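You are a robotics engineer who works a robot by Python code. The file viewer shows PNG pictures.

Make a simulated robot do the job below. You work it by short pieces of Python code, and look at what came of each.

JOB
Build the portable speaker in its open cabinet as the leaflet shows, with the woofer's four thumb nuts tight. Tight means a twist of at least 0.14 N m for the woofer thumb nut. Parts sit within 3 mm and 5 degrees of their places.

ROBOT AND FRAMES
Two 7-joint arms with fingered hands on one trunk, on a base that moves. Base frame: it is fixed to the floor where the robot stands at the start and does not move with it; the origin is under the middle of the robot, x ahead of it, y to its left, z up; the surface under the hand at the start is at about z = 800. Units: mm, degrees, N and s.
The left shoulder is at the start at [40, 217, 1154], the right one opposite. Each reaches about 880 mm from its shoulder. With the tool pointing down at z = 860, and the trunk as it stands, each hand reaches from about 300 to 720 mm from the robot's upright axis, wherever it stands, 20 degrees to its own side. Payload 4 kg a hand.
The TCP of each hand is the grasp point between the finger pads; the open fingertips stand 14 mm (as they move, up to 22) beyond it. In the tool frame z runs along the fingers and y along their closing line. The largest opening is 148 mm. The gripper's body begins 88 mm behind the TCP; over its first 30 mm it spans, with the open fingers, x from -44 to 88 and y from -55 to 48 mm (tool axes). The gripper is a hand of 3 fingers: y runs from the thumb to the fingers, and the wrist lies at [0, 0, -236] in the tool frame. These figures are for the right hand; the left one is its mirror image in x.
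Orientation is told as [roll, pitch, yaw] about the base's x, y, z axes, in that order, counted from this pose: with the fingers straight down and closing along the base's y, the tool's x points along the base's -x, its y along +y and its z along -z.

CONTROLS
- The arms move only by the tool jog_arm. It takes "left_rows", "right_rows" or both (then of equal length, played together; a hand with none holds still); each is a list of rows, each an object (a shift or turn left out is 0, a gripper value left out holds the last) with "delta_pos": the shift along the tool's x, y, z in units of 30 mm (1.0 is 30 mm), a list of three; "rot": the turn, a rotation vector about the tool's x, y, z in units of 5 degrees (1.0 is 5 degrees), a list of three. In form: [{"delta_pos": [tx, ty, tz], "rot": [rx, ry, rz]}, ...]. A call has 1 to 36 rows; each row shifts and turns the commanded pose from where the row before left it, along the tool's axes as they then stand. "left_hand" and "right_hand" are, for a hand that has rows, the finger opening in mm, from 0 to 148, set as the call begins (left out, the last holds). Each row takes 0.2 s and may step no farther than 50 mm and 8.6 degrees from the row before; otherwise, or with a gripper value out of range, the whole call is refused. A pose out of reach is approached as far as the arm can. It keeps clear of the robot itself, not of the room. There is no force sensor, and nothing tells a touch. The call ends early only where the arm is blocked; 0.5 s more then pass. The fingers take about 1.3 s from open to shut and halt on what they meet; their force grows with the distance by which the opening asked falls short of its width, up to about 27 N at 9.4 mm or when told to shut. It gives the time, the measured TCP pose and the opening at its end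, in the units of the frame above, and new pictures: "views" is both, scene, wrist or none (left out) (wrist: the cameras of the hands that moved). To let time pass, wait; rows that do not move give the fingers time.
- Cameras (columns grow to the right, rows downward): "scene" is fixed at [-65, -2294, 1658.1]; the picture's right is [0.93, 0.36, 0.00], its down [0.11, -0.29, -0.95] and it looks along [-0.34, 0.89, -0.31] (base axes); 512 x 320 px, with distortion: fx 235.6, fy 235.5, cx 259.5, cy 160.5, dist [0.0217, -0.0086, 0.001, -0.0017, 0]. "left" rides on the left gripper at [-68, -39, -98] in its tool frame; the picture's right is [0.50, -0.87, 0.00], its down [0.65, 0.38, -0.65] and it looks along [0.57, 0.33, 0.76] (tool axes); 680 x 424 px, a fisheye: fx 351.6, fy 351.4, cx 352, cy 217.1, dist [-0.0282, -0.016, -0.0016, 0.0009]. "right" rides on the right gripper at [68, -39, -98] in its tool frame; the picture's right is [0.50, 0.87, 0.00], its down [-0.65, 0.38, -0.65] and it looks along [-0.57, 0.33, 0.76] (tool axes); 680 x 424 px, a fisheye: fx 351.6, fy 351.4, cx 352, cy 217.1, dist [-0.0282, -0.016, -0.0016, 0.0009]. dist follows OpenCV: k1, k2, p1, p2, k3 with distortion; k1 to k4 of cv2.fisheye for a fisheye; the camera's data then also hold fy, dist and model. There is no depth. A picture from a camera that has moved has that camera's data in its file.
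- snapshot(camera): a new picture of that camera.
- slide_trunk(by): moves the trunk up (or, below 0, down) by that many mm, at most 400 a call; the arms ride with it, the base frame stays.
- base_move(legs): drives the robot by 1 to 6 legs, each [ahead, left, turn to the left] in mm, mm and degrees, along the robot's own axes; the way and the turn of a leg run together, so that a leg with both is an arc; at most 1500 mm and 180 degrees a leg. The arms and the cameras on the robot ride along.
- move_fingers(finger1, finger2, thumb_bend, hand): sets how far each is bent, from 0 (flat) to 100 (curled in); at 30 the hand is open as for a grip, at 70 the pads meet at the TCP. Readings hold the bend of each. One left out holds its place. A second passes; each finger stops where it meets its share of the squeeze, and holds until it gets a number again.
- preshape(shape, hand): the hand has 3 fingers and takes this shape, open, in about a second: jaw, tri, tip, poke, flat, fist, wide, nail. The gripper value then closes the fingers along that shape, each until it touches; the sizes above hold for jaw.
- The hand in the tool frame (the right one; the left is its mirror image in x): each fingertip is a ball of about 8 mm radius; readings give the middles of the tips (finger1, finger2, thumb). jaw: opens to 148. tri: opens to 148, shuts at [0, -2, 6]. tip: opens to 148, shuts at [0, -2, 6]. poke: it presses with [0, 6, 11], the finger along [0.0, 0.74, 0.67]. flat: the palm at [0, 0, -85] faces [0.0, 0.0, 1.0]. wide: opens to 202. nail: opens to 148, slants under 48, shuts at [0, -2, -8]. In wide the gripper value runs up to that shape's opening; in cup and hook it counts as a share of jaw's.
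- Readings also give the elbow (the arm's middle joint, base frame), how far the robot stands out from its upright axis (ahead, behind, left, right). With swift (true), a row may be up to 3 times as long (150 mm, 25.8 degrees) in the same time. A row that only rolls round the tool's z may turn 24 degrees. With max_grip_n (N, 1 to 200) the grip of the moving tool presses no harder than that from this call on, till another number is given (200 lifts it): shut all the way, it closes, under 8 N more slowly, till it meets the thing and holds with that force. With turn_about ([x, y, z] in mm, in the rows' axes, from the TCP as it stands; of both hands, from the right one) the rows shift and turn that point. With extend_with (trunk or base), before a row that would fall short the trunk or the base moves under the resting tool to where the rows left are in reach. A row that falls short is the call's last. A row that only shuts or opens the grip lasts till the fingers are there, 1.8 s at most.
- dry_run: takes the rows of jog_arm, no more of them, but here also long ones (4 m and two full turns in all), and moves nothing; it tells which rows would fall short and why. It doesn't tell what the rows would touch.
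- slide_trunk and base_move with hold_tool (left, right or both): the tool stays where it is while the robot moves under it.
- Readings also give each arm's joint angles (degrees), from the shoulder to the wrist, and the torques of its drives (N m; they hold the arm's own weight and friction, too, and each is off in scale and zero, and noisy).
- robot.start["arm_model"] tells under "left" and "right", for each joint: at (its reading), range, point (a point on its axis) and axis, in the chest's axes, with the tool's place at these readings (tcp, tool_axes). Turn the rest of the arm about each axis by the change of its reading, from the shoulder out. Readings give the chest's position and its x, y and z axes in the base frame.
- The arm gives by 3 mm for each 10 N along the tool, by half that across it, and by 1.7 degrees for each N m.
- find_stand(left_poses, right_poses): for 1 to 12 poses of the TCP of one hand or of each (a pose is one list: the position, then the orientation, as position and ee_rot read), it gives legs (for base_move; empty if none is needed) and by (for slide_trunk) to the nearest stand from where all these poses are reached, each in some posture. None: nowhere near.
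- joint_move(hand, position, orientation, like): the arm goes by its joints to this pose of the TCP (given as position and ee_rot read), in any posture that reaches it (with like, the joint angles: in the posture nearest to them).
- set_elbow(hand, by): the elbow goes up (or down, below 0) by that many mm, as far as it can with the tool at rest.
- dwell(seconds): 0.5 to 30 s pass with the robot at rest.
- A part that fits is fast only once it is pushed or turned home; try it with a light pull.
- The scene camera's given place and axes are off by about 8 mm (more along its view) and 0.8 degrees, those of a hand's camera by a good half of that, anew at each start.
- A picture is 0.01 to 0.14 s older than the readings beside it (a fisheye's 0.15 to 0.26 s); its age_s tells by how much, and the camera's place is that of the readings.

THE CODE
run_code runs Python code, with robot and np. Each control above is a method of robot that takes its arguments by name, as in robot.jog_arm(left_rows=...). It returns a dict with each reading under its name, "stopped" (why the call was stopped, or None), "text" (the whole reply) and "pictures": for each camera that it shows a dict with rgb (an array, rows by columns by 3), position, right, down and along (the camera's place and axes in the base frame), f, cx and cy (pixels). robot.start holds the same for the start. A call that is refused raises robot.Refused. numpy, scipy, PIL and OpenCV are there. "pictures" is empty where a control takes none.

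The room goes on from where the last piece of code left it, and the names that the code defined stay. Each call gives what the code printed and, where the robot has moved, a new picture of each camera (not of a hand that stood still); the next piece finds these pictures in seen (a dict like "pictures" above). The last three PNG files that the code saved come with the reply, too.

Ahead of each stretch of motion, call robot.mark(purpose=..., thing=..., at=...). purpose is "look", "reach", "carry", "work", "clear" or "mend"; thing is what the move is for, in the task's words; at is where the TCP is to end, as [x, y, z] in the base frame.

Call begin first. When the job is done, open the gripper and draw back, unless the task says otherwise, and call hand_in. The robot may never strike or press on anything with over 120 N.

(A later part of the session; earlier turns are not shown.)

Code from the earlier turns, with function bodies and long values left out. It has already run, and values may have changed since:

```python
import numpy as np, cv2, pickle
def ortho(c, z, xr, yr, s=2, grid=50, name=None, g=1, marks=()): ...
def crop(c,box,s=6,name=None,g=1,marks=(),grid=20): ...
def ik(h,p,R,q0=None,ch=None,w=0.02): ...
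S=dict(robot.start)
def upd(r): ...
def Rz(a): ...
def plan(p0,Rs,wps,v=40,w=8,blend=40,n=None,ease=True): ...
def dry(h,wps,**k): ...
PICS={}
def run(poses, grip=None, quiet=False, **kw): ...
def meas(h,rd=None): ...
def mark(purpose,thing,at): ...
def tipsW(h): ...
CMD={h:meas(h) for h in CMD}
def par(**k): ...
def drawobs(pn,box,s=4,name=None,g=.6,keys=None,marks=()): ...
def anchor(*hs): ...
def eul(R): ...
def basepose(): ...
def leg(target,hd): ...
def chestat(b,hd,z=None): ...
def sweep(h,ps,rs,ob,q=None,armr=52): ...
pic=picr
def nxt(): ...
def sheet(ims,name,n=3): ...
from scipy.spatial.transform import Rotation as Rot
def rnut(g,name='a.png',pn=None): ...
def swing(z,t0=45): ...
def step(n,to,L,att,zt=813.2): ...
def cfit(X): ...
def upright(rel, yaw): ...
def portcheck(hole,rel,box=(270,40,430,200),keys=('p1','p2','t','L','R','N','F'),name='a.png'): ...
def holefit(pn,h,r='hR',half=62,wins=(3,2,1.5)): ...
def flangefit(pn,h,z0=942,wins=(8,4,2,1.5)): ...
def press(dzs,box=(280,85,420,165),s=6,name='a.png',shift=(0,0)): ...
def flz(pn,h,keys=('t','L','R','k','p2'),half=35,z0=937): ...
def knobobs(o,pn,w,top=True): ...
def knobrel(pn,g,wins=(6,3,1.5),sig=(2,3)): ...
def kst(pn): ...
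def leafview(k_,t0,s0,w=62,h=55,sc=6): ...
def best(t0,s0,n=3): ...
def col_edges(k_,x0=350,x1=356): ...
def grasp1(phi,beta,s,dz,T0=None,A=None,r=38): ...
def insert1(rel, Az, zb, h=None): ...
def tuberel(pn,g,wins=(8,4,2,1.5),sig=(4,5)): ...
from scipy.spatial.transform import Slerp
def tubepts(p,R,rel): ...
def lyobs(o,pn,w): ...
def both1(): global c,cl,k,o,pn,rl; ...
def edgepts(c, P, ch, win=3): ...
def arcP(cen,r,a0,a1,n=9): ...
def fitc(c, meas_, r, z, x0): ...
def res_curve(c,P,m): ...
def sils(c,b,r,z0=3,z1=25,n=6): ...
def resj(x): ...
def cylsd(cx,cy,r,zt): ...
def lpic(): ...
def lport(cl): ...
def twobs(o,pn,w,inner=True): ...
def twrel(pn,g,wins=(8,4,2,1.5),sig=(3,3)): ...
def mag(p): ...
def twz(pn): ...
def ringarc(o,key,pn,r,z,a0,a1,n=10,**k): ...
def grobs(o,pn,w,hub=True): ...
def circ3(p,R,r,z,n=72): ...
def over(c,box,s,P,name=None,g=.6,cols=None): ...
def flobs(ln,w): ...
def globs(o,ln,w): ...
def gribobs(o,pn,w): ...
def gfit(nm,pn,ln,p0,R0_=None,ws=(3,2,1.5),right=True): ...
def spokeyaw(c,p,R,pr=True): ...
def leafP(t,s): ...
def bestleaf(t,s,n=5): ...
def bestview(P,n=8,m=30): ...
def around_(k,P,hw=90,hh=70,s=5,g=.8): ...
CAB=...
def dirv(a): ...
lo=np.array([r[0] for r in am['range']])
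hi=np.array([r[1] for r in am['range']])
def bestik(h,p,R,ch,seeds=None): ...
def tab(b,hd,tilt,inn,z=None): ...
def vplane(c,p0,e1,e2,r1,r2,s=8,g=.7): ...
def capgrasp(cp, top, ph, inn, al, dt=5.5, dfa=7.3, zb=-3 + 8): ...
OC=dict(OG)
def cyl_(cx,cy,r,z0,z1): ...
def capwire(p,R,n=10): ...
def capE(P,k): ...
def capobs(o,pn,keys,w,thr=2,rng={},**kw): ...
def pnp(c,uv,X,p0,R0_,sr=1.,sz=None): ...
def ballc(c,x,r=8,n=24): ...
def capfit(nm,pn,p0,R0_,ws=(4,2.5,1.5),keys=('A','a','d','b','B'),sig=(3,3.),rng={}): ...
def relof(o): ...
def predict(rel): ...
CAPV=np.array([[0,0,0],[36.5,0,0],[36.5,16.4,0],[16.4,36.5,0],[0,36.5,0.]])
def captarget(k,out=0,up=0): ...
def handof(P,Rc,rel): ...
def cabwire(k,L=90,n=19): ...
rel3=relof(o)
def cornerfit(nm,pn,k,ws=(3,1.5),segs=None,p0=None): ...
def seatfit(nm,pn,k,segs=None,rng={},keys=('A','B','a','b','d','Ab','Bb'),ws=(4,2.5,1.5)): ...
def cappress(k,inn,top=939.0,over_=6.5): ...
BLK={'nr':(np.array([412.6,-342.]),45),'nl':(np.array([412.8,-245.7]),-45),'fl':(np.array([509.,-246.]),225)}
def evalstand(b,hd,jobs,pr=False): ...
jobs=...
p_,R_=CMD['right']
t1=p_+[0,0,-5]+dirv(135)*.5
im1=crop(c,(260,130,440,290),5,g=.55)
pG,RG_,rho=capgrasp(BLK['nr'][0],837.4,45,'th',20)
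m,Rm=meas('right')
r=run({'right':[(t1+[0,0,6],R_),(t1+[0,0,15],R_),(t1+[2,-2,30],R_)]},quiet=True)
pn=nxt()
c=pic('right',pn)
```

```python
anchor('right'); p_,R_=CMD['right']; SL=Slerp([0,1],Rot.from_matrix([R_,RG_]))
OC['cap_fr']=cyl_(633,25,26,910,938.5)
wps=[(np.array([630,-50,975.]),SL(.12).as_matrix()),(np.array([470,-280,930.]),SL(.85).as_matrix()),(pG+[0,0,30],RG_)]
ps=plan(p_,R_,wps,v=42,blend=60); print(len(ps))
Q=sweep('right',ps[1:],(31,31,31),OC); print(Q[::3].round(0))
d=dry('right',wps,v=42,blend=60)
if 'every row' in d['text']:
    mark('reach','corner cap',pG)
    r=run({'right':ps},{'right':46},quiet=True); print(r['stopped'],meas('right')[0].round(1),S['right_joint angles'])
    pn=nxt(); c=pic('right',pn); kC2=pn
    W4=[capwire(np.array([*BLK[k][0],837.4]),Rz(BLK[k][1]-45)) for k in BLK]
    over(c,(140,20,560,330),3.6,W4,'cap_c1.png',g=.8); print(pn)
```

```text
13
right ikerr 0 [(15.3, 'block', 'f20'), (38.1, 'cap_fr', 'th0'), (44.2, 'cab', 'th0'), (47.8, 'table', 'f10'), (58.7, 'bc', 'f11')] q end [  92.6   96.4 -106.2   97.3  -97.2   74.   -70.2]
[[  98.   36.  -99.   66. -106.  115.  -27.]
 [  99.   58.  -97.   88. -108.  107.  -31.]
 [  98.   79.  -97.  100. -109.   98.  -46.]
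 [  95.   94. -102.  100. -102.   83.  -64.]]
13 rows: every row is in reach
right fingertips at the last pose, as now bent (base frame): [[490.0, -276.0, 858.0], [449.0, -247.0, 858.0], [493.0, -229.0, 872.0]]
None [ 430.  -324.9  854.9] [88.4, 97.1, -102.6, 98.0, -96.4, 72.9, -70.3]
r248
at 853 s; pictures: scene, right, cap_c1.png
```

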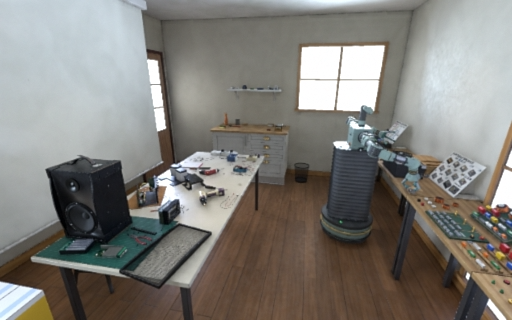

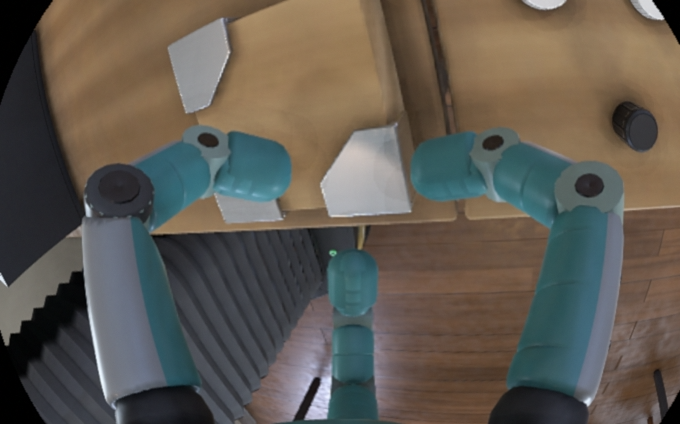

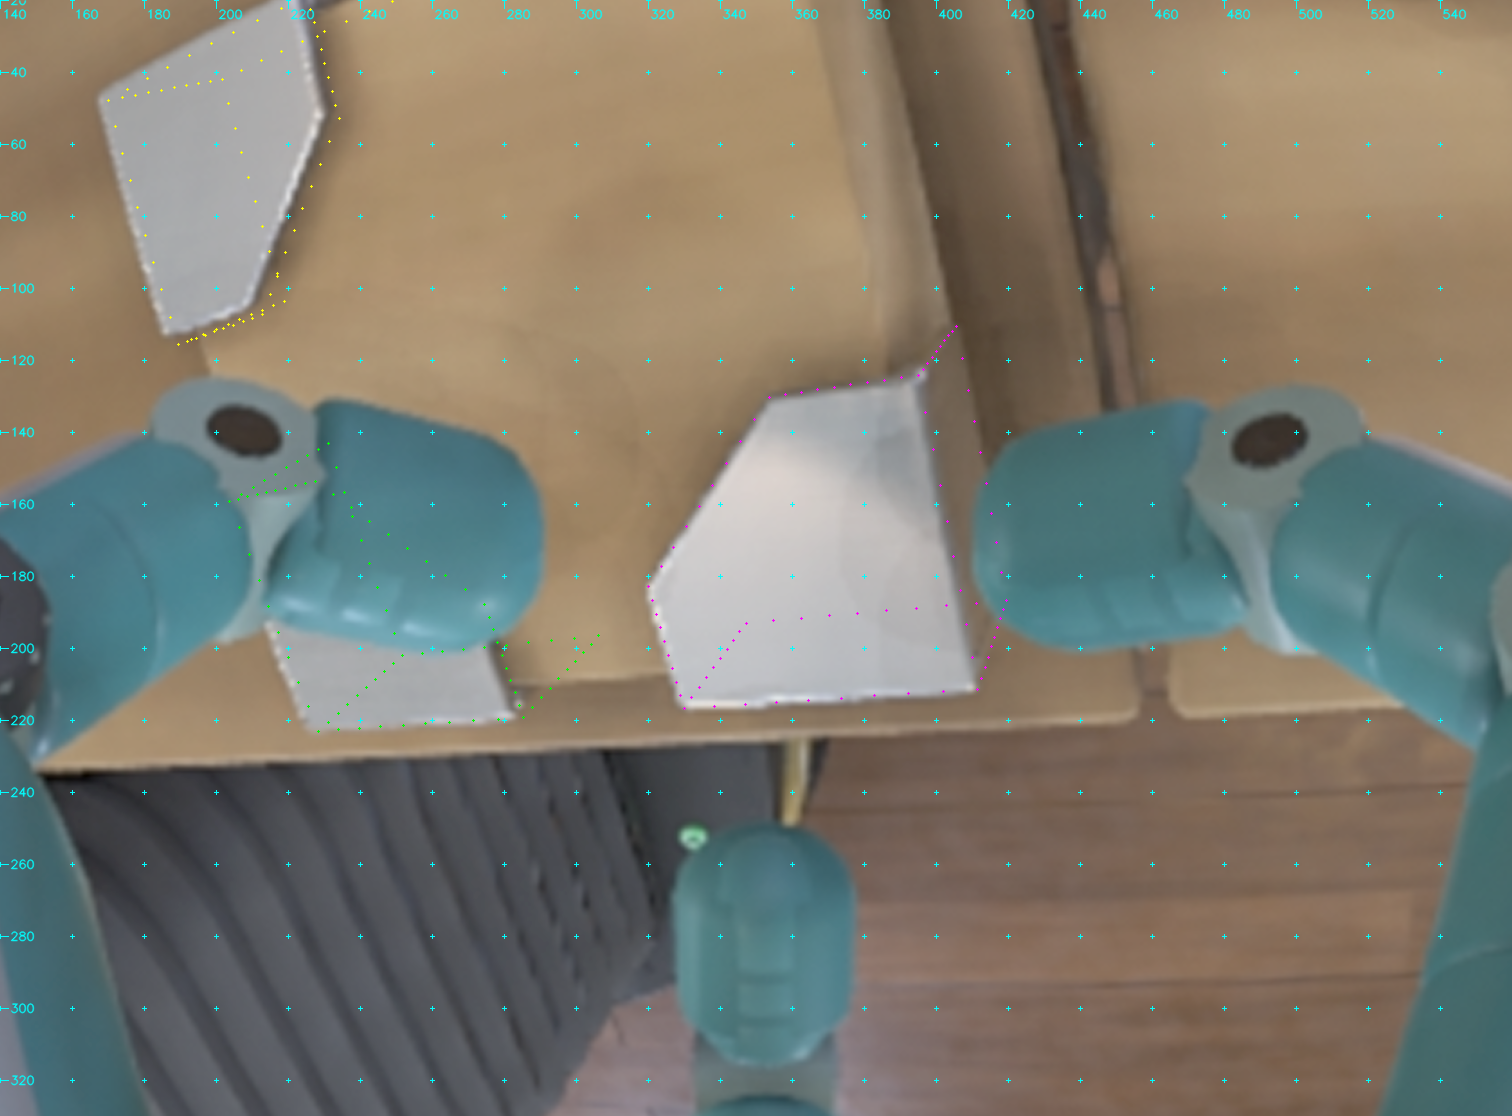

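```python
o=capfit('c2a',pn,np.array([*BLK['nr'][0],837.4]),Rz(0),ws=(3,2,1.3),sig=(2,.4)); p,R=o.pose()
o2=capfit('c3a',pn,np.array([*BLK['fl'][0],837.4])+[1,1.5,0],Rz(180),ws=(3,2,1.3),sig=(2,.4))
print(Rot.from_matrix(meas('right')[1]@RG_.T).as_rotvec(degrees=True).round(2),CMD['right'][0].round(1))
drawobs(pn,(150,0,430,230),5,'cap_c2.png',keys=lambda k:k[0].startswith('c2a:') or k[0].startswith('c3a:'),g=.8)
```

```text
c2a_rx=0.0(0.3) c2a_ry=0.1(0.4) c2a_rz=-0.1(0.2) c2a_x=411.4(0.1) c2a_y=-341.2(0.2) c2a_z=836.2(0.4)

rms 0.27 bad: []
c2a [ 411.43 -341.16  836.2 ] normal [ 0.14 -0.02] yaw -0.12
c3a_rx=0.3(0.3) c3a_ry=0.0(0.3) c3a_rz=-0.3(0.3) c3a_x=510.4(0.1) c3a_y=-244.6(0.4) c3a_z=837.8(0.4)

rms 0.26 bad: []
c3a [ 510.39 -244.6   837.82] normal [ 0.04 -0.28] yaw 179.68
[-0.07 -0.21  0.1 ] [ 429.4 -325.2  856.6]
at 853 s; pictures: cap_c2.png
```

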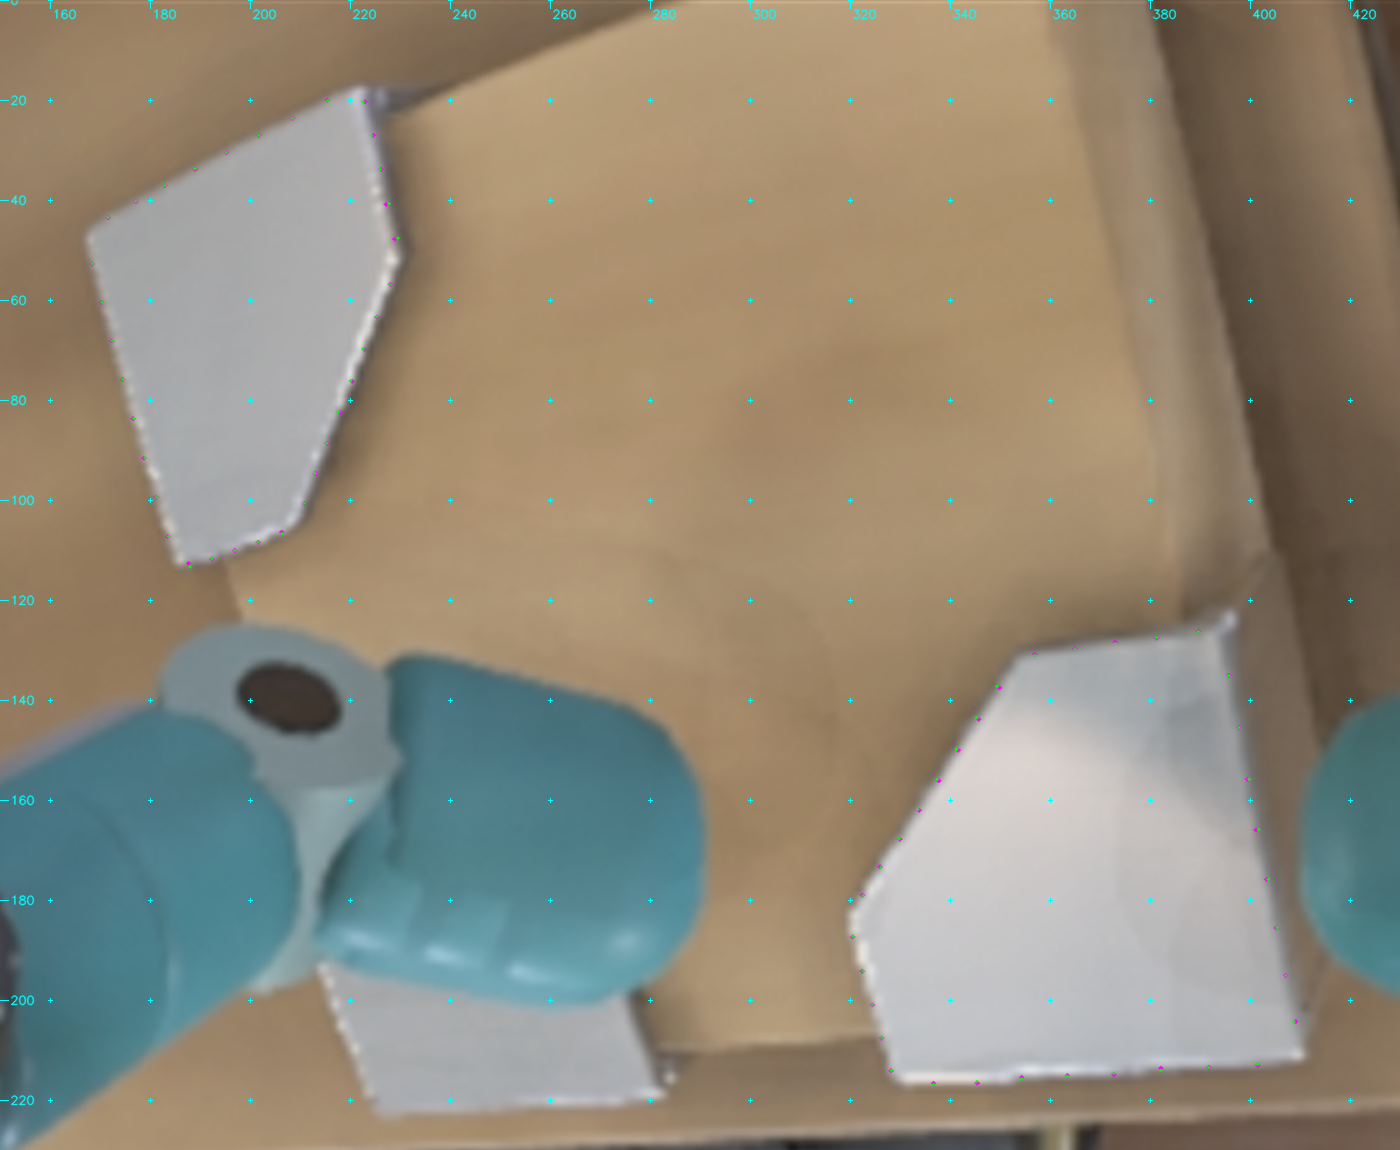

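```python
def down_to(pG,RG_,frac=(.3,.6,.85,1,1),comp=.3):
    p_,R_=CMD['right']; m=meas('right')[0]; t1=pG+(p_-m)*[comp,comp,0]
    ps=[(p_+(t1-p_)*[min(1,2*s),min(1,2*s),s],RG_) for s in frac]
    r=run({'right':ps},quiet=True); m=meas('right')[0]; print(r['stopped'],'tcp',m.round(1),'want',pG.round(1),'err',(m-pG).round(1),Rot.from_matrix(meas('right')[1]@RG_.T).as_rotvec(degrees=True).round(2))
    return m-pG
pG,RG_,rho=capgrasp(np.array([411.8,-341.3]),837.,45,'th',20,dt=3,zb=5.4); print(pG.round(1),rho)
e=down_to(pG+[0,0,.5],RG_)
pn=nxt(); c=pic('right',pn); print(tipsW('right').round(1))
o=capfit('c2b',pn,np.array([411.8,-341.3,837.]),Rz(0),ws=(3,2,1.3),sig=(2,.4),rng=dict(A=(.08,.35))); p,R=o.pose()
over(c,(220,110,490,330),5.5,[capwire(p,R)]+[ballc(c,x) for x in tipsW('right')],'cap_c3.png',g=.8); print(pn)
```

```text
[ 427.6 -325.5  827. ] 22.33482288918428
None tcp [ 427.4 -325.5  826.6] want [ 427.6 -325.5  827.5] err [-0.2 -0.  -0.9] [ 0.   -0.28  0.1 ]
[[ 434.5 -356.1  828.9]
 [ 395.6 -319.2  828.5]
 [ 445.8 -307.4  845.1]]
c2b_rx=0.0(0.3) c2b_ry=-0.1(0.3) c2b_rz=-0.1(0.2) c2b_x=411.2(0.1) c2b_y=-341.4(0.1) c2b_z=836.9(0.3)

rms 0.26 bad: []
c2b [ 411.24 -341.38  836.87] normal [-0.06 -0.02] yaw -0.15
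r249
at 855 s; pictures: scene, right, cap_c3.png
```

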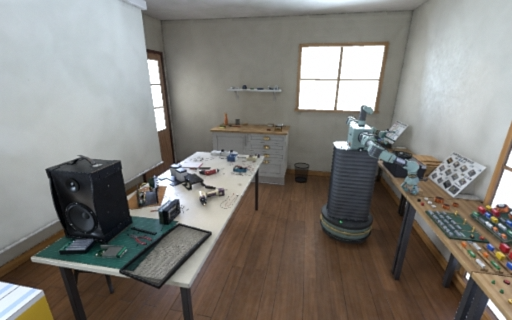

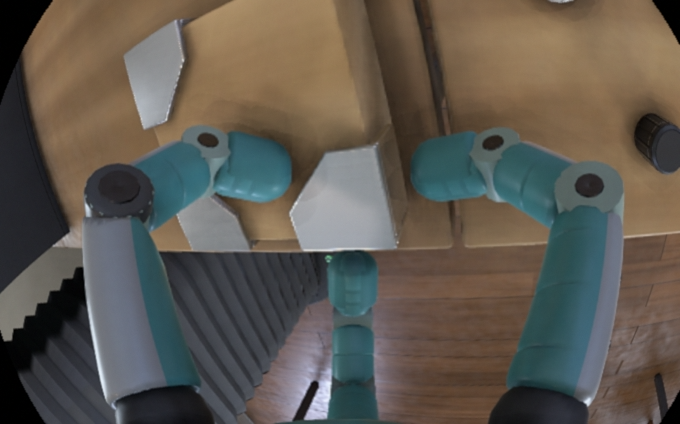

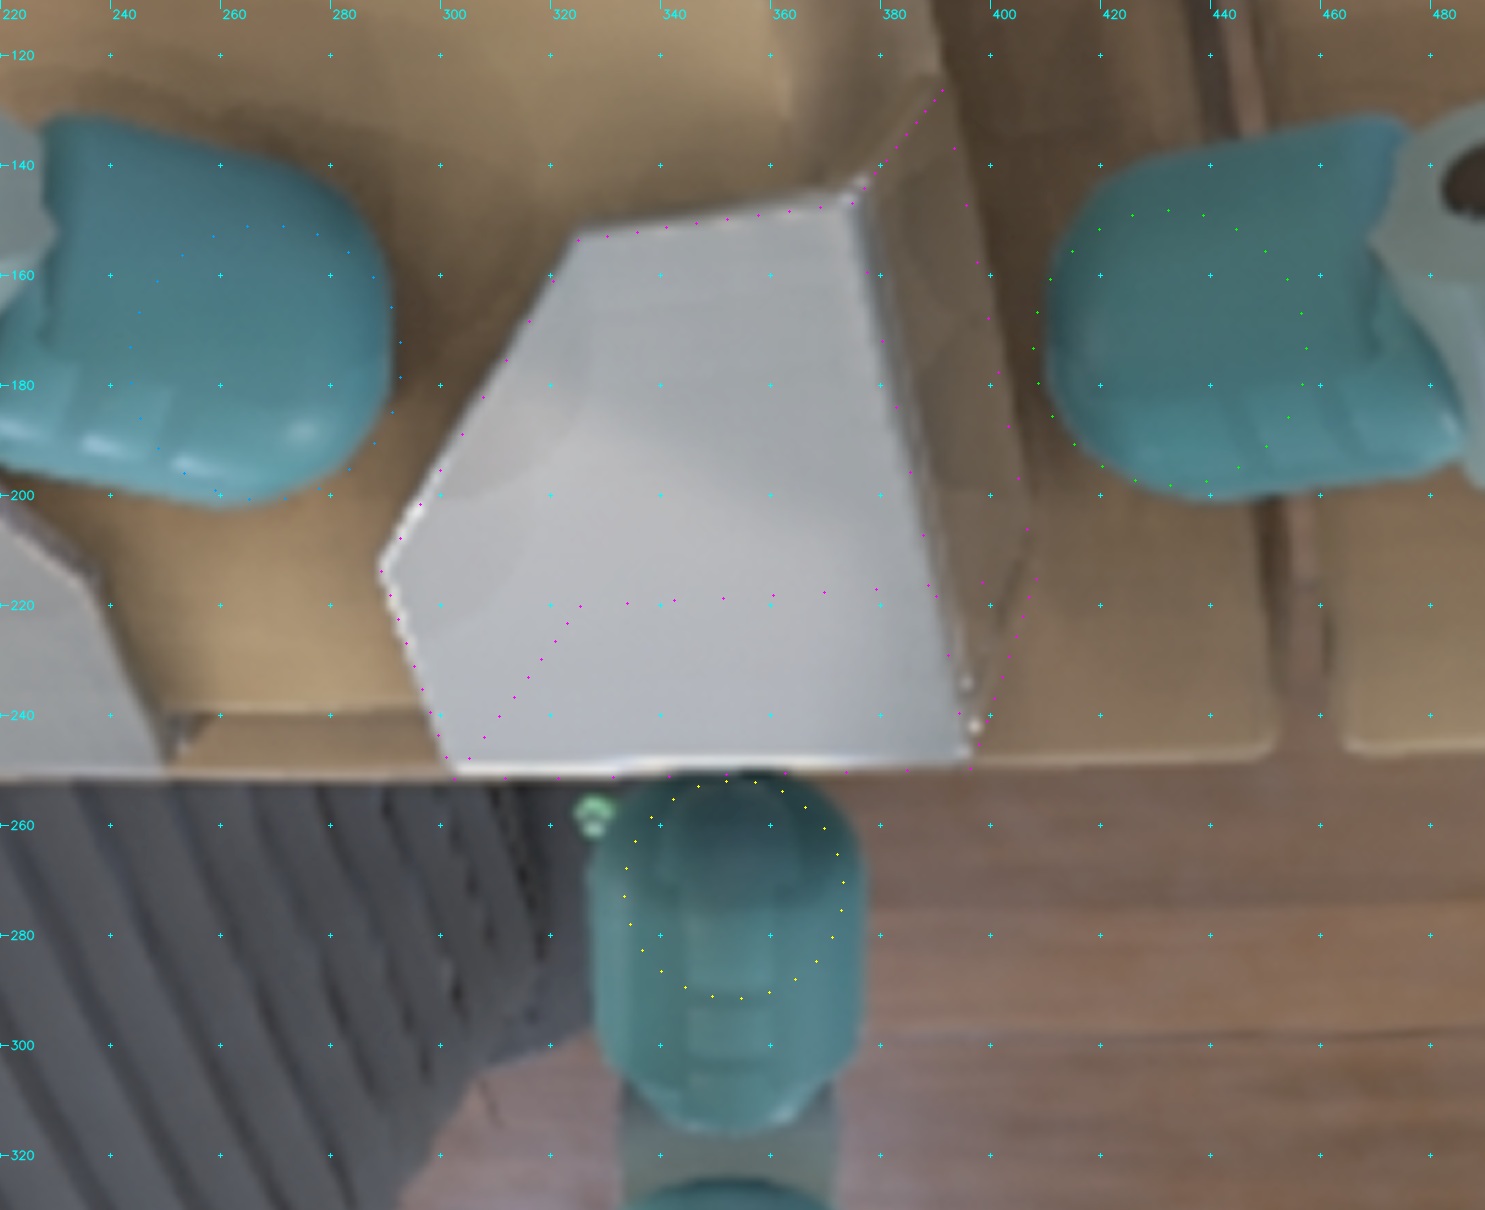

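```python
p_,R_=CMD['right']
r=run({'right':[(p_,R_)]},{'right':0},quiet=True,max_grip_n=12); print(r['stopped'],meas('right')[0].round(1),S['right_fingertips'],S['right_grip_width'],tipsW('right').round(1))
pn=nxt(); c=pic('right',pn); im1=over(c,(250,110,450,300),4.4,[capwire(p,R)],g=.8)
mark('carry','corner cap',[424,24,928])
ps=[(p_+np.array([-.3,-.3,0])*min(1,dz/6)+[0,0,dz],R_) for dz in (2,4.5,8,12,12)]
r=run({'right':ps},quiet=True); print(r['stopped'],meas('right')[0].round(1),S['right_fingertips'],S['right_grip_width'])
pn=nxt(); c=pic('right',pn); im2=crop(c,(250,110,450,300),4.4,g=.8)
sheet([im1,im2],'cap_c4.png',2); print(pn)
```

```text
None [ 428.4 -325.9  827.6] [[20.4, 11.2, -7.5], [-18.5, 9.2, -8.6], [0.2, -24.2, -9.9]] 30.9 [[ 433.6 -349.6  830.8]
 [ 407.1 -321.1  832.4]
 [ 442.2 -312.4  845.3]]
None [ 427.  -325.9  835.6] [[20.3, 11.1, -7.6], [-17.8, 9.8, -7.0], [-0.2, -22.9, -8.9]] 28.9
r251
at 858 s; pictures: scene, right, cap_c4.png
```

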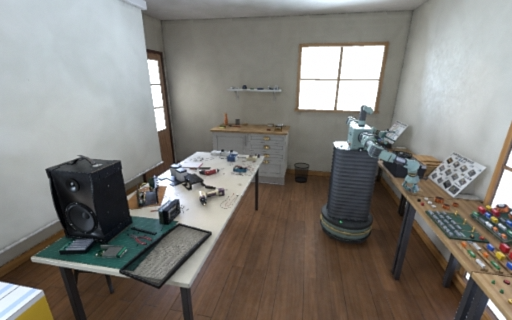

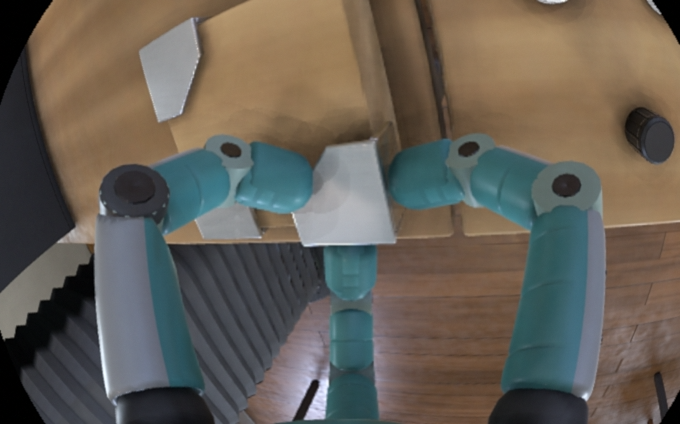

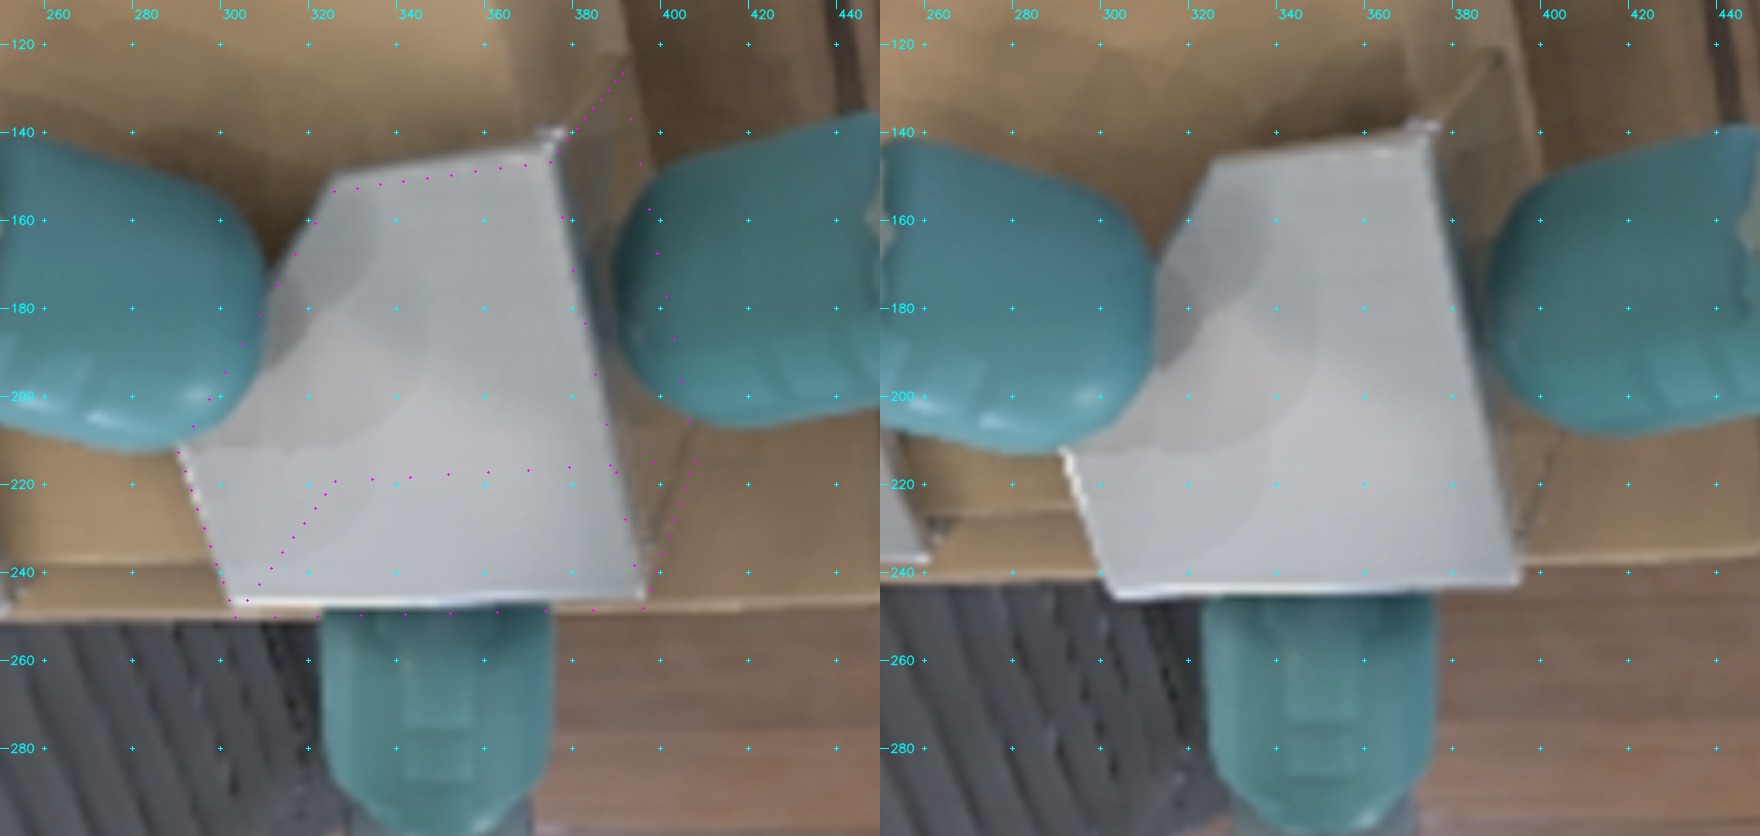

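```python
pt,Rt=meas('right')
RNG_T=dict(A=(.1,.9),B=(.1,.9),a=(.15,.85),b=(.15,.85),d=(.03,.3))
o=capfit('c2c',pn,np.array([412.5,-341.4,845.]),Rz(0),ws=(4,2.5,1.3),sig=(2,3),rng=RNG_T); rel1=relof(o); print(rel1[0].round(2))
im=over(c,(250,110,450,300),4.4,[capwire(*o.pose())],g=.8)
ims=[im,ortho(PICS['r224'],803,(100,900),(380,1180),s=1,grid=100,g=.8)]
sheet(ims,'cap_c5.png',2)
sc=pic('scene','s_now') if False else seen['scene']
print(bestview([450,800,900],10,10)); print(bestview([200,800,0],10,10))
```

```text
c2c_rx=0.5(0.4) c2c_ry=4.4(0.7) c2c_rz=0.7(0.2) c2c_x=411.6(0.1) c2c_y=-341.6(0.2) c2c_z=843.7(0.4)

rms 0.36 bad: []
c2c [ 411.61 -341.57  843.73] normal [ 4.43 -0.48] yaw 0.68
[  0.16  17.84 -15.23]
[(427, 'l22', [119.0, 387.0], [0.36, -0.91, 0.21]), (436, 'l23', [127.0, 363.0], [0.36, -0.89, 0.28]), (441, 'l21', [127.0, 345.0], [0.34, -0.88, 0.34]), (501, 'l1', [215.0, 261.0], [0.41, -0.67, 0.62]), (521, 'r83', [628.0, 332.0], [0.05, -0.96, 0.29]), (526, 'r79', [102.0, 349.0], [0.28, -0.92, 0.28]), (539, 'r82', [521.0, 388.0], [0.1, -0.96, 0.28]), (590, 'r100', [636.0, 343.0], [-0.11, -0.96, 0.25]), (607, 'r103', [154.0, 390.0], [0.07, -0.97, 0.25]), (628, 'r142', [557.0, 391.0], [0.21, -0.95, 0.24])]
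[(1014, 'l32', [194.0, 22.0], [0.41, -0.13, 0.9]), (1017, 'l33', [193.0, 24.0], [0.41, -0.13, 0.9]), (1032, 'l34', [198.0, 22.0], [0.4, -0.12, 0.91]), (1074, 'l31', [202.0, 20.0], [0.39, -0.12, 0.91]), (1138, 'l22', [313.0, 143.0], [0.36, -0.34, 0.87]), (1154, 'l14', [15.0, 245.0], [0.58, -0.08, 0.81]), (1155, 'l13', [15.0, 246.0], [0.58, -0.08, 0.81]), (1159, 'l62', [94.0, 412.0], [0.33, -0.29, 0.9]), (1161, 'l19', [150.0, 311.0], [0.34, -0.47, 0.82]), (1164, 'l18', [149.0, 311.0], [0.34, -0.47, 0.82])]
at 858 s; pictures: cap_c5.png
```

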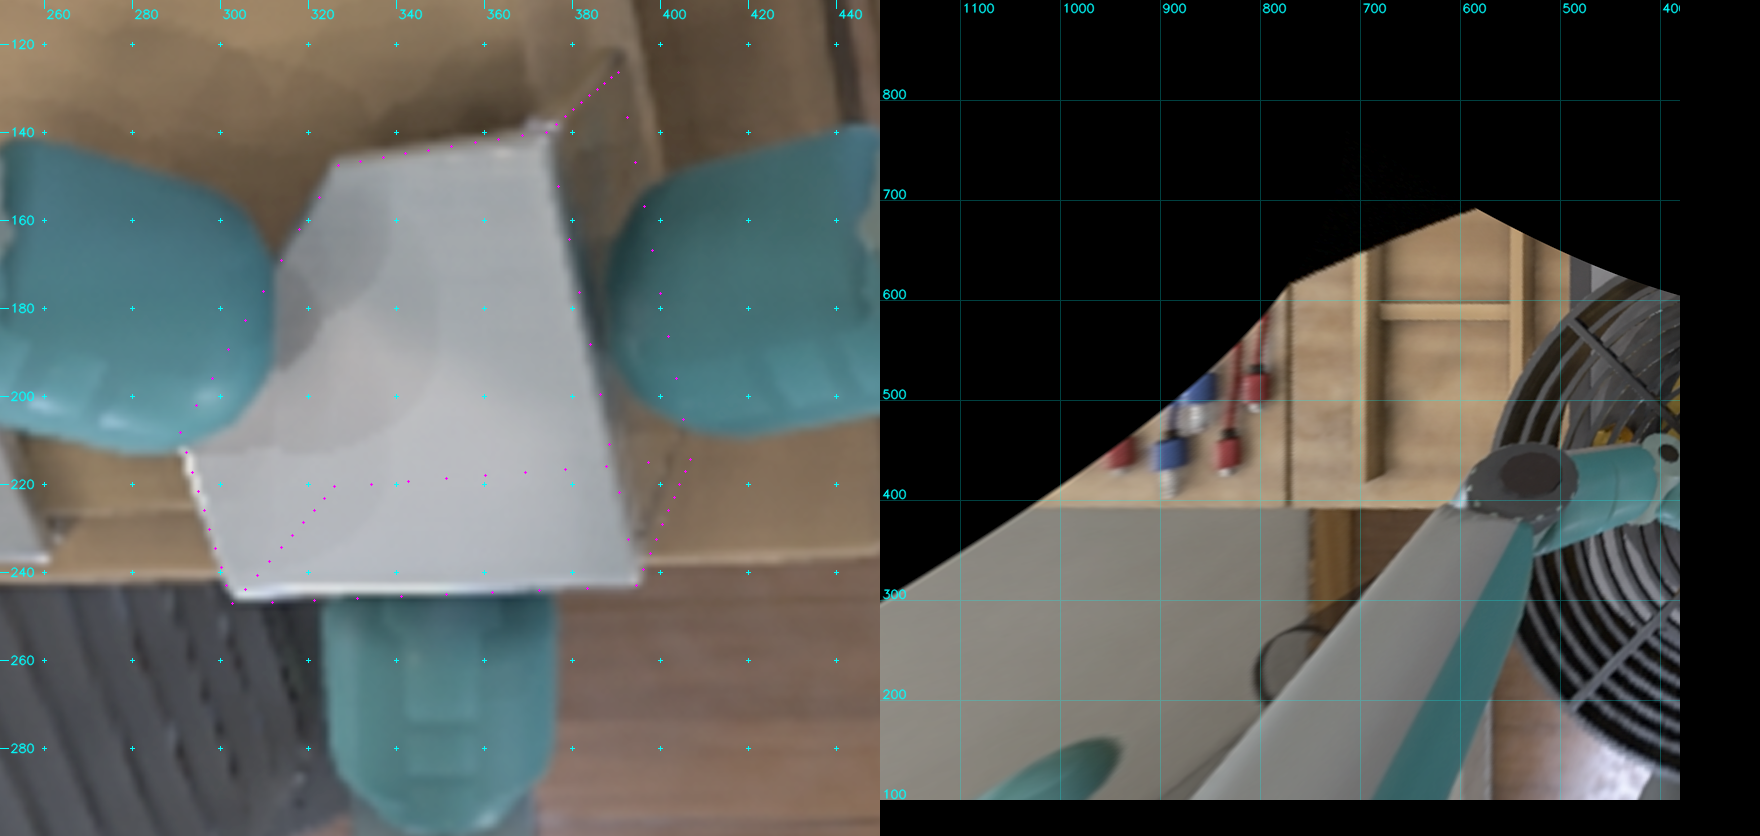

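```python
box=np.array([[v,t,z] for v in(340,580) for t in(660,910) for z in(940,1150)],float)
ring=circ3(np.array([80,415,0.]),np.eye(3),280,0,36)
ims=[over(PICS[k],(0,0,680,424),1.4,[np.vstack([np.linspace(box[i],box[j],12) for i in range(8) for j in range(i) if (box[i]!=box[j]).sum()==1]),ring],g=.8) for k in('l1','l22','l19','r83')]
sheet(ims,'cap_c6.png',2)
```

```text
at 858 s; pictures: cap_c6.png
```

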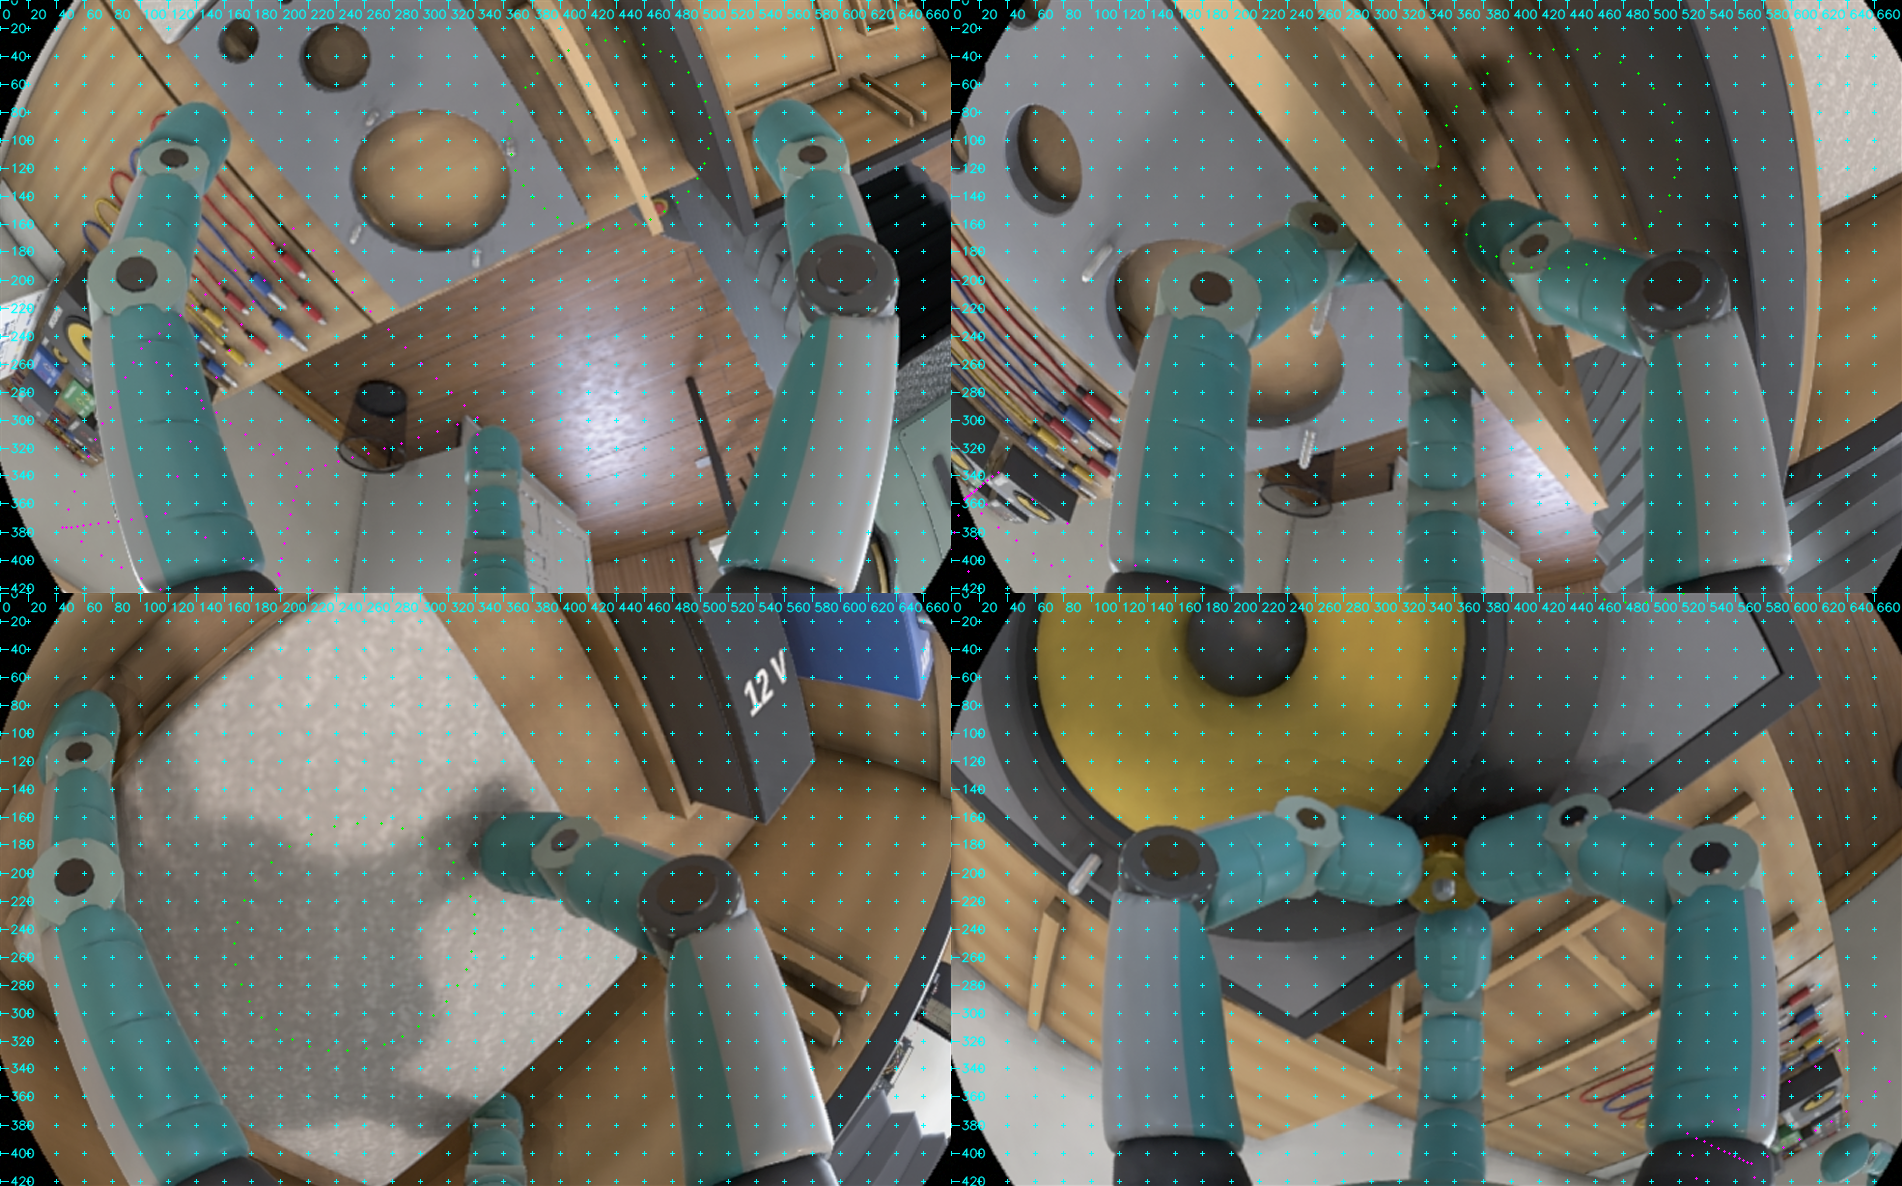

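```python
NB=(np.array([78.,415.]),7.)
b0,h0=basepose(); dh=NB[1]-h0
pH,RH=handof(*captarget('nr',5,48),rel1)
pre=np.r_[b0,0]+Rz(-dh)@(pH-np.r_[NB[0],0]); Rpre=Rz(-dh)@RH; print(pH.round(1),pre.round(1),np.degrees(np.arccos(-RH[2,2])))
anchor('right'); p_,R_=CMD['right']; SL=Slerp([0,1],Rot.from_matrix([R_,Rpre]))
wps=[(p_+[-1,-1,36],R_),(np.array([410,-290,930.]),SL(.5).as_matrix()),(pre,Rpre)]
ps=plan(p_,R_,wps,v=20,blend=30); print(len(ps),np.array([p for p,_ in ps]).round(0))
Q=sweep('right',ps[3:],(22,22,22),OC); print(Q[::3].round(0))
d=dry('right',wps,v=20,blend=30); print(leg(*NB))
```

```text
[418.2  18.1 978.8] [ 366.6 -210.6  978.8] 23.258770730155582
13 [[ 427. -326.  842.]
 [ 426. -326.  856.]
 [ 425. -324.  871.]
 [ 421. -316.  888.]
 [ 417. -306.  905.]
 [ 412. -295.  920.]
 [ 406. -283.  932.]
 [ 399. -270.  942.]
 [ 391. -255.  951.]
 [ 383. -241.  960.]
 [ 375. -227.  969.]
 [ 369. -216.  976.]
 [ 367. -211.  979.]]
right ikerr 0 [(43.9, 'block', 'f10'), (80.7, 'table', 'f20'), (92.5, 'bc', 'f11'), (99.7, 'wk', 'f10'), (141.1, 'coil', 'f10')] q end [  94.5  108.6  -82.9  134.1 -108.8   90.7  -38.8]
[[  89.   99.  -97.  103. -100.   79.  -67.]
 [  91.  104.  -91.  114. -105.   84.  -57.]
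 [  93.  107.  -86.  126. -108.   88.  -46.]
 [  94.  109.  -83.  134. -109.   91.  -39.]]
13 rows: every row is in reach
right fingertips at the last pose, as now bent (base frame): [[403.0, -169.0, 985.0], [377.0, -142.0, 983.0], [410.0, -132.0, 998.0]]
[9.481508178368477, 188.59393121761772, 7.299999999999999]
at 858 s; pictures: scene
```

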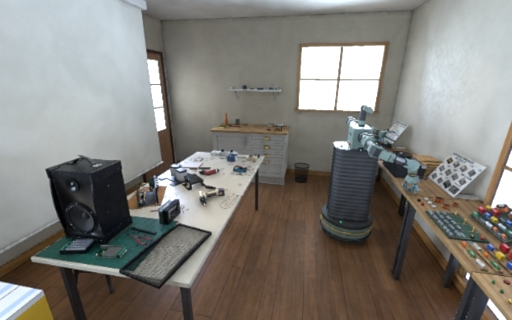

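```python
pre=np.array([420,-240,982.])
wps=[(p_+[-1,-1,36],R_),(pre,Rpre)]
ps=plan(p_,R_,wps,v=20,blend=30); print(len(ps))
r=run({'right':ps},quiet=True); print(r['stopped'],meas('right')[0].round(1),S['right_fingertips'],S['right_grip_width'],S['right_joint angles'])
pn=nxt(); c=pic('right',pn)
over(c,(250,110,450,300),5,[capwire(*predict(rel1))],g=.8,name='cap_c7.png'); print(pn)
```

```text
11
None [ 421.9 -239.5  984.5] [[18.9, 10.2, -9.1], [-16.2, 8.8, -7.8], [0.0, -23.6, -9.2]] 27.9 [98.1, 101.3, -86.7, 122.4, -109.9, 92.5, -44.3]
r252
at 860 s; pictures: scene, right, cap_c7.png
```

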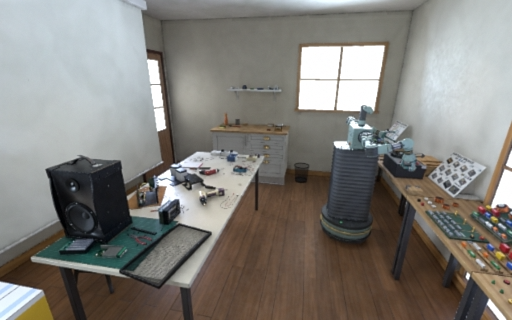

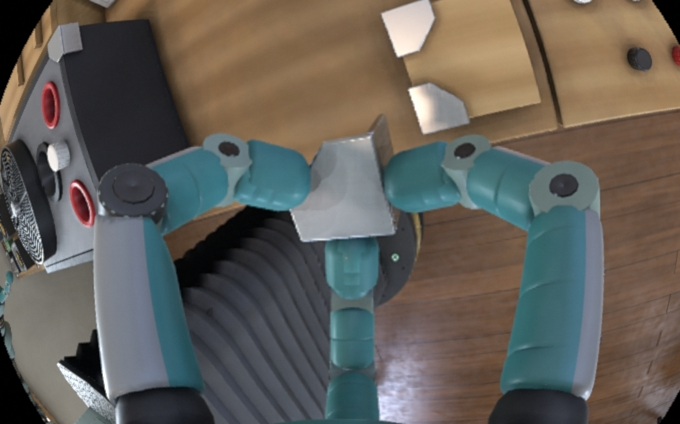

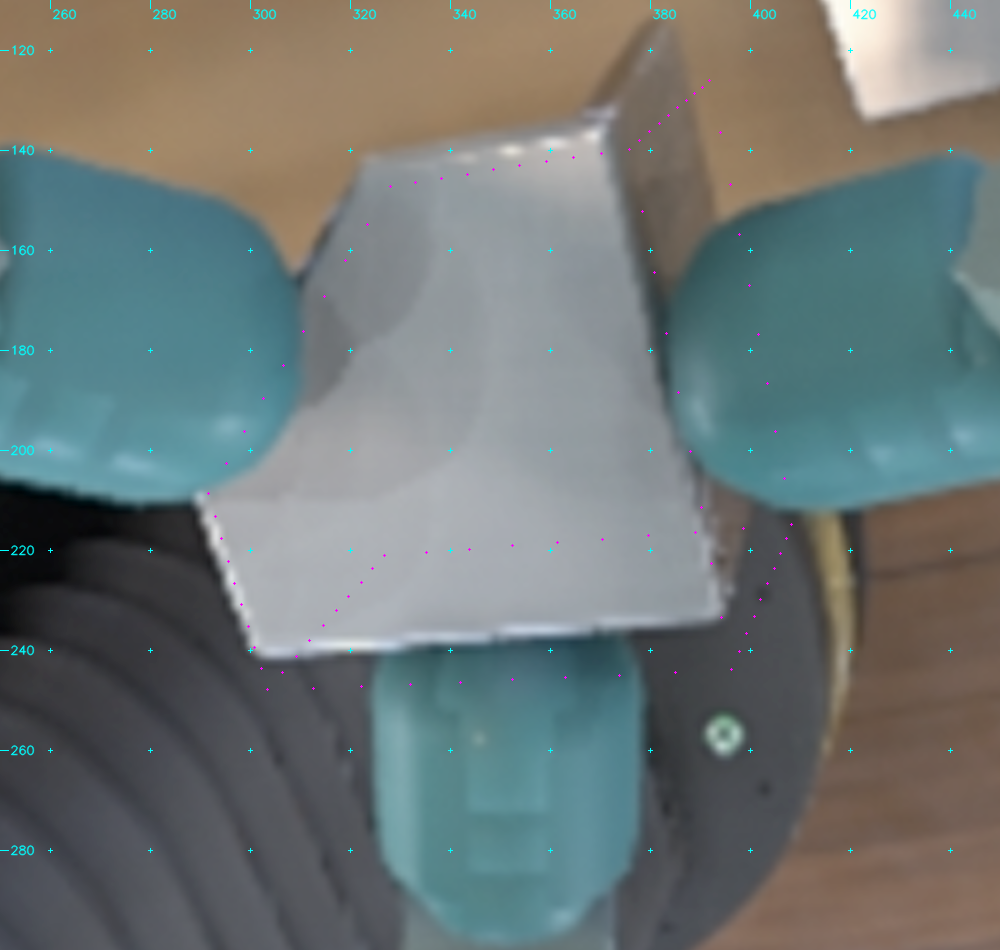

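```python
p0,Rr0=predict(rel1)
X7=np.vstack([CAPV,[[36.5,0,-25.]]])
p1,R1_,e=pnp(c,np.array([[394.5,233.5],[371,135],[322.5,142],[288.5,208],[300.5,242],[386,113]]),X7,p0,Rr0,10); print(p1.round(1),np.degrees(R1_[:2,2]).round(1),e)
o=capfit('c2d',pn,p1,R1_,ws=(2,1.3),sig=(1.5,2.),rng=dict(RNG_T,A=(.55,.92))); rel2=relof(o); print(rel2[0].round(2))
p,R=o.pose(); print('balls in cap frame',((tipsW('right')-p)@R).round(1))
print('level tilt',np.degrees(np.arccos(-handof(*captarget('nr'),rel2)[1][2,2])))
# same for the first cap
for nm_,rl,tips in(('cap1 settled',rel3,[[16.2,8.7,-8.2],[-22.4,10.8,-10.2],[0.1,-21.6,-8.6]]),):
    print(nm_,((np.array(tips)-rl[0])@rl[1]).round(1))
over(c,(250,100,450,290),5,[capwire(p,R)],g=.8,name='cap_c8.png');
```

```text
[ 406.3 -253.1  989.9] [-6.8 -1.4] 1.2855895015137553
c2d_rx=-0.0(0.4) c2d_ry=0.0(1.5) c2d_rz=-0.0(0.3) c2d_x=405.9(0.1) c2d_y=-252.0(0.3) c2d_z=988.5(0.4)

rms 0.13 bad: []
c2d [ 405.91 -252.02  988.51] normal [-6.79 -1.35] yaw -7.15
[  0.61  17.16 -11.49]
balls in cap frame [[18.  -7.9 -0.1]
 [-5.3 18.3 -1.3]
 [27.9 28.3  9.3]]
level tilt 16.46786380376845
cap1 settled [[-5.9 19.2 -4.4]
 [29.4 30.6  7. ]
 [17.9 -5.5 -4. ]]
at 860 s; pictures: cap_c8.png
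```

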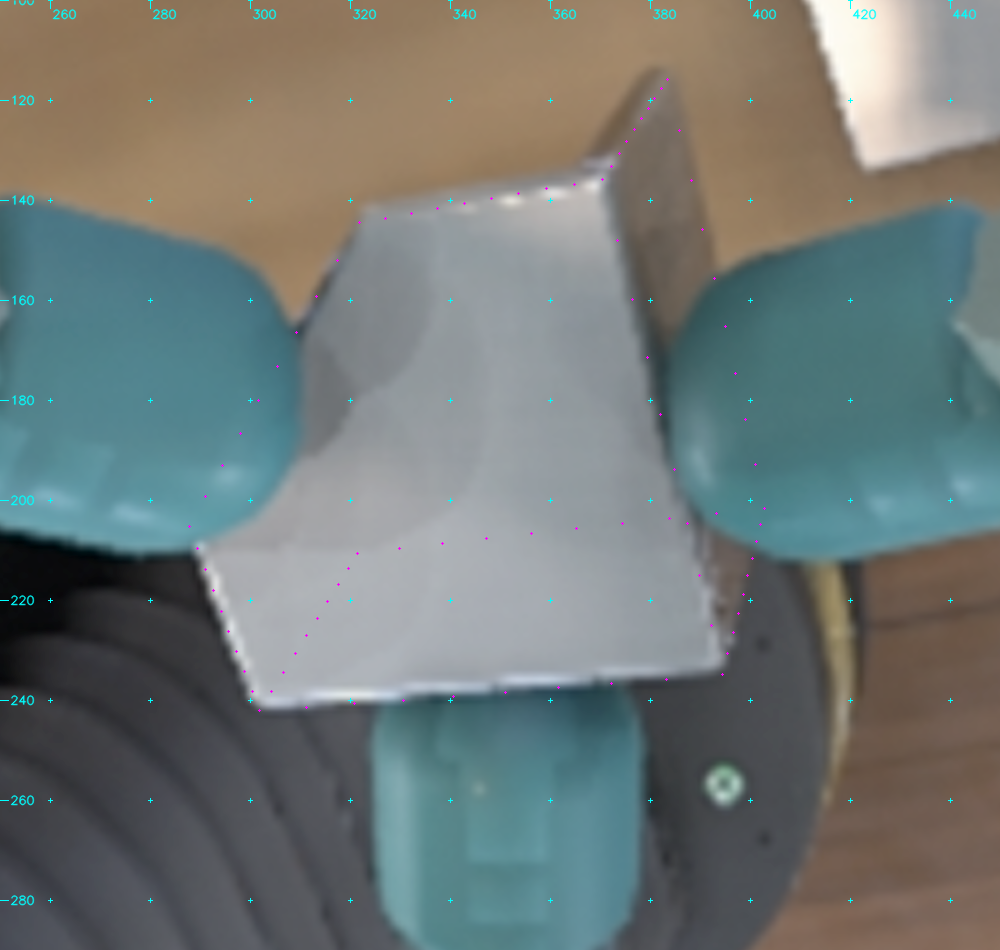

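```python
mark('carry','corner cap',[424,24,928])
r=robot.base_move(legs=[leg(*NB)]); upd(r); anchor()
print(r['stopped'],basepose(),meas('right')[0].round(1),meas('left')[0].round(1),S['right_fingertips'],S['right_grip_width'])
pn=nxt(); c=pic('right',pn)
W=[capwire(*predict(rel2)),cabwire('nr',240,49),cabwire('fr',240,49),np.vstack([circ3(np.array([587.9,64.7,0]),np.eye(3),26,939.5,36),circ3(np.array([471.4,65.1,0]),np.eye(3),26,939.5,36),circ3(np.array([529,63,0]),np.eye(3),14,955.8,24)])]
over(c,(0,0,680,424),2.4,W,g=.6,name='cap_c9.png'); print(pn)
```

```text
None (array([ 76.34095632, 414.77723948]), 7.1) [479.   -4.2 984.2] [ 458.1  783.4 1051.9] [[18.1, 9.7, -8.4], [-16.7, 7.3, -8.9], [0.2, -24.8, -8.2]] 27.4
r253
at 863 s; pictures: scene, right, left, cap_c9.png
```

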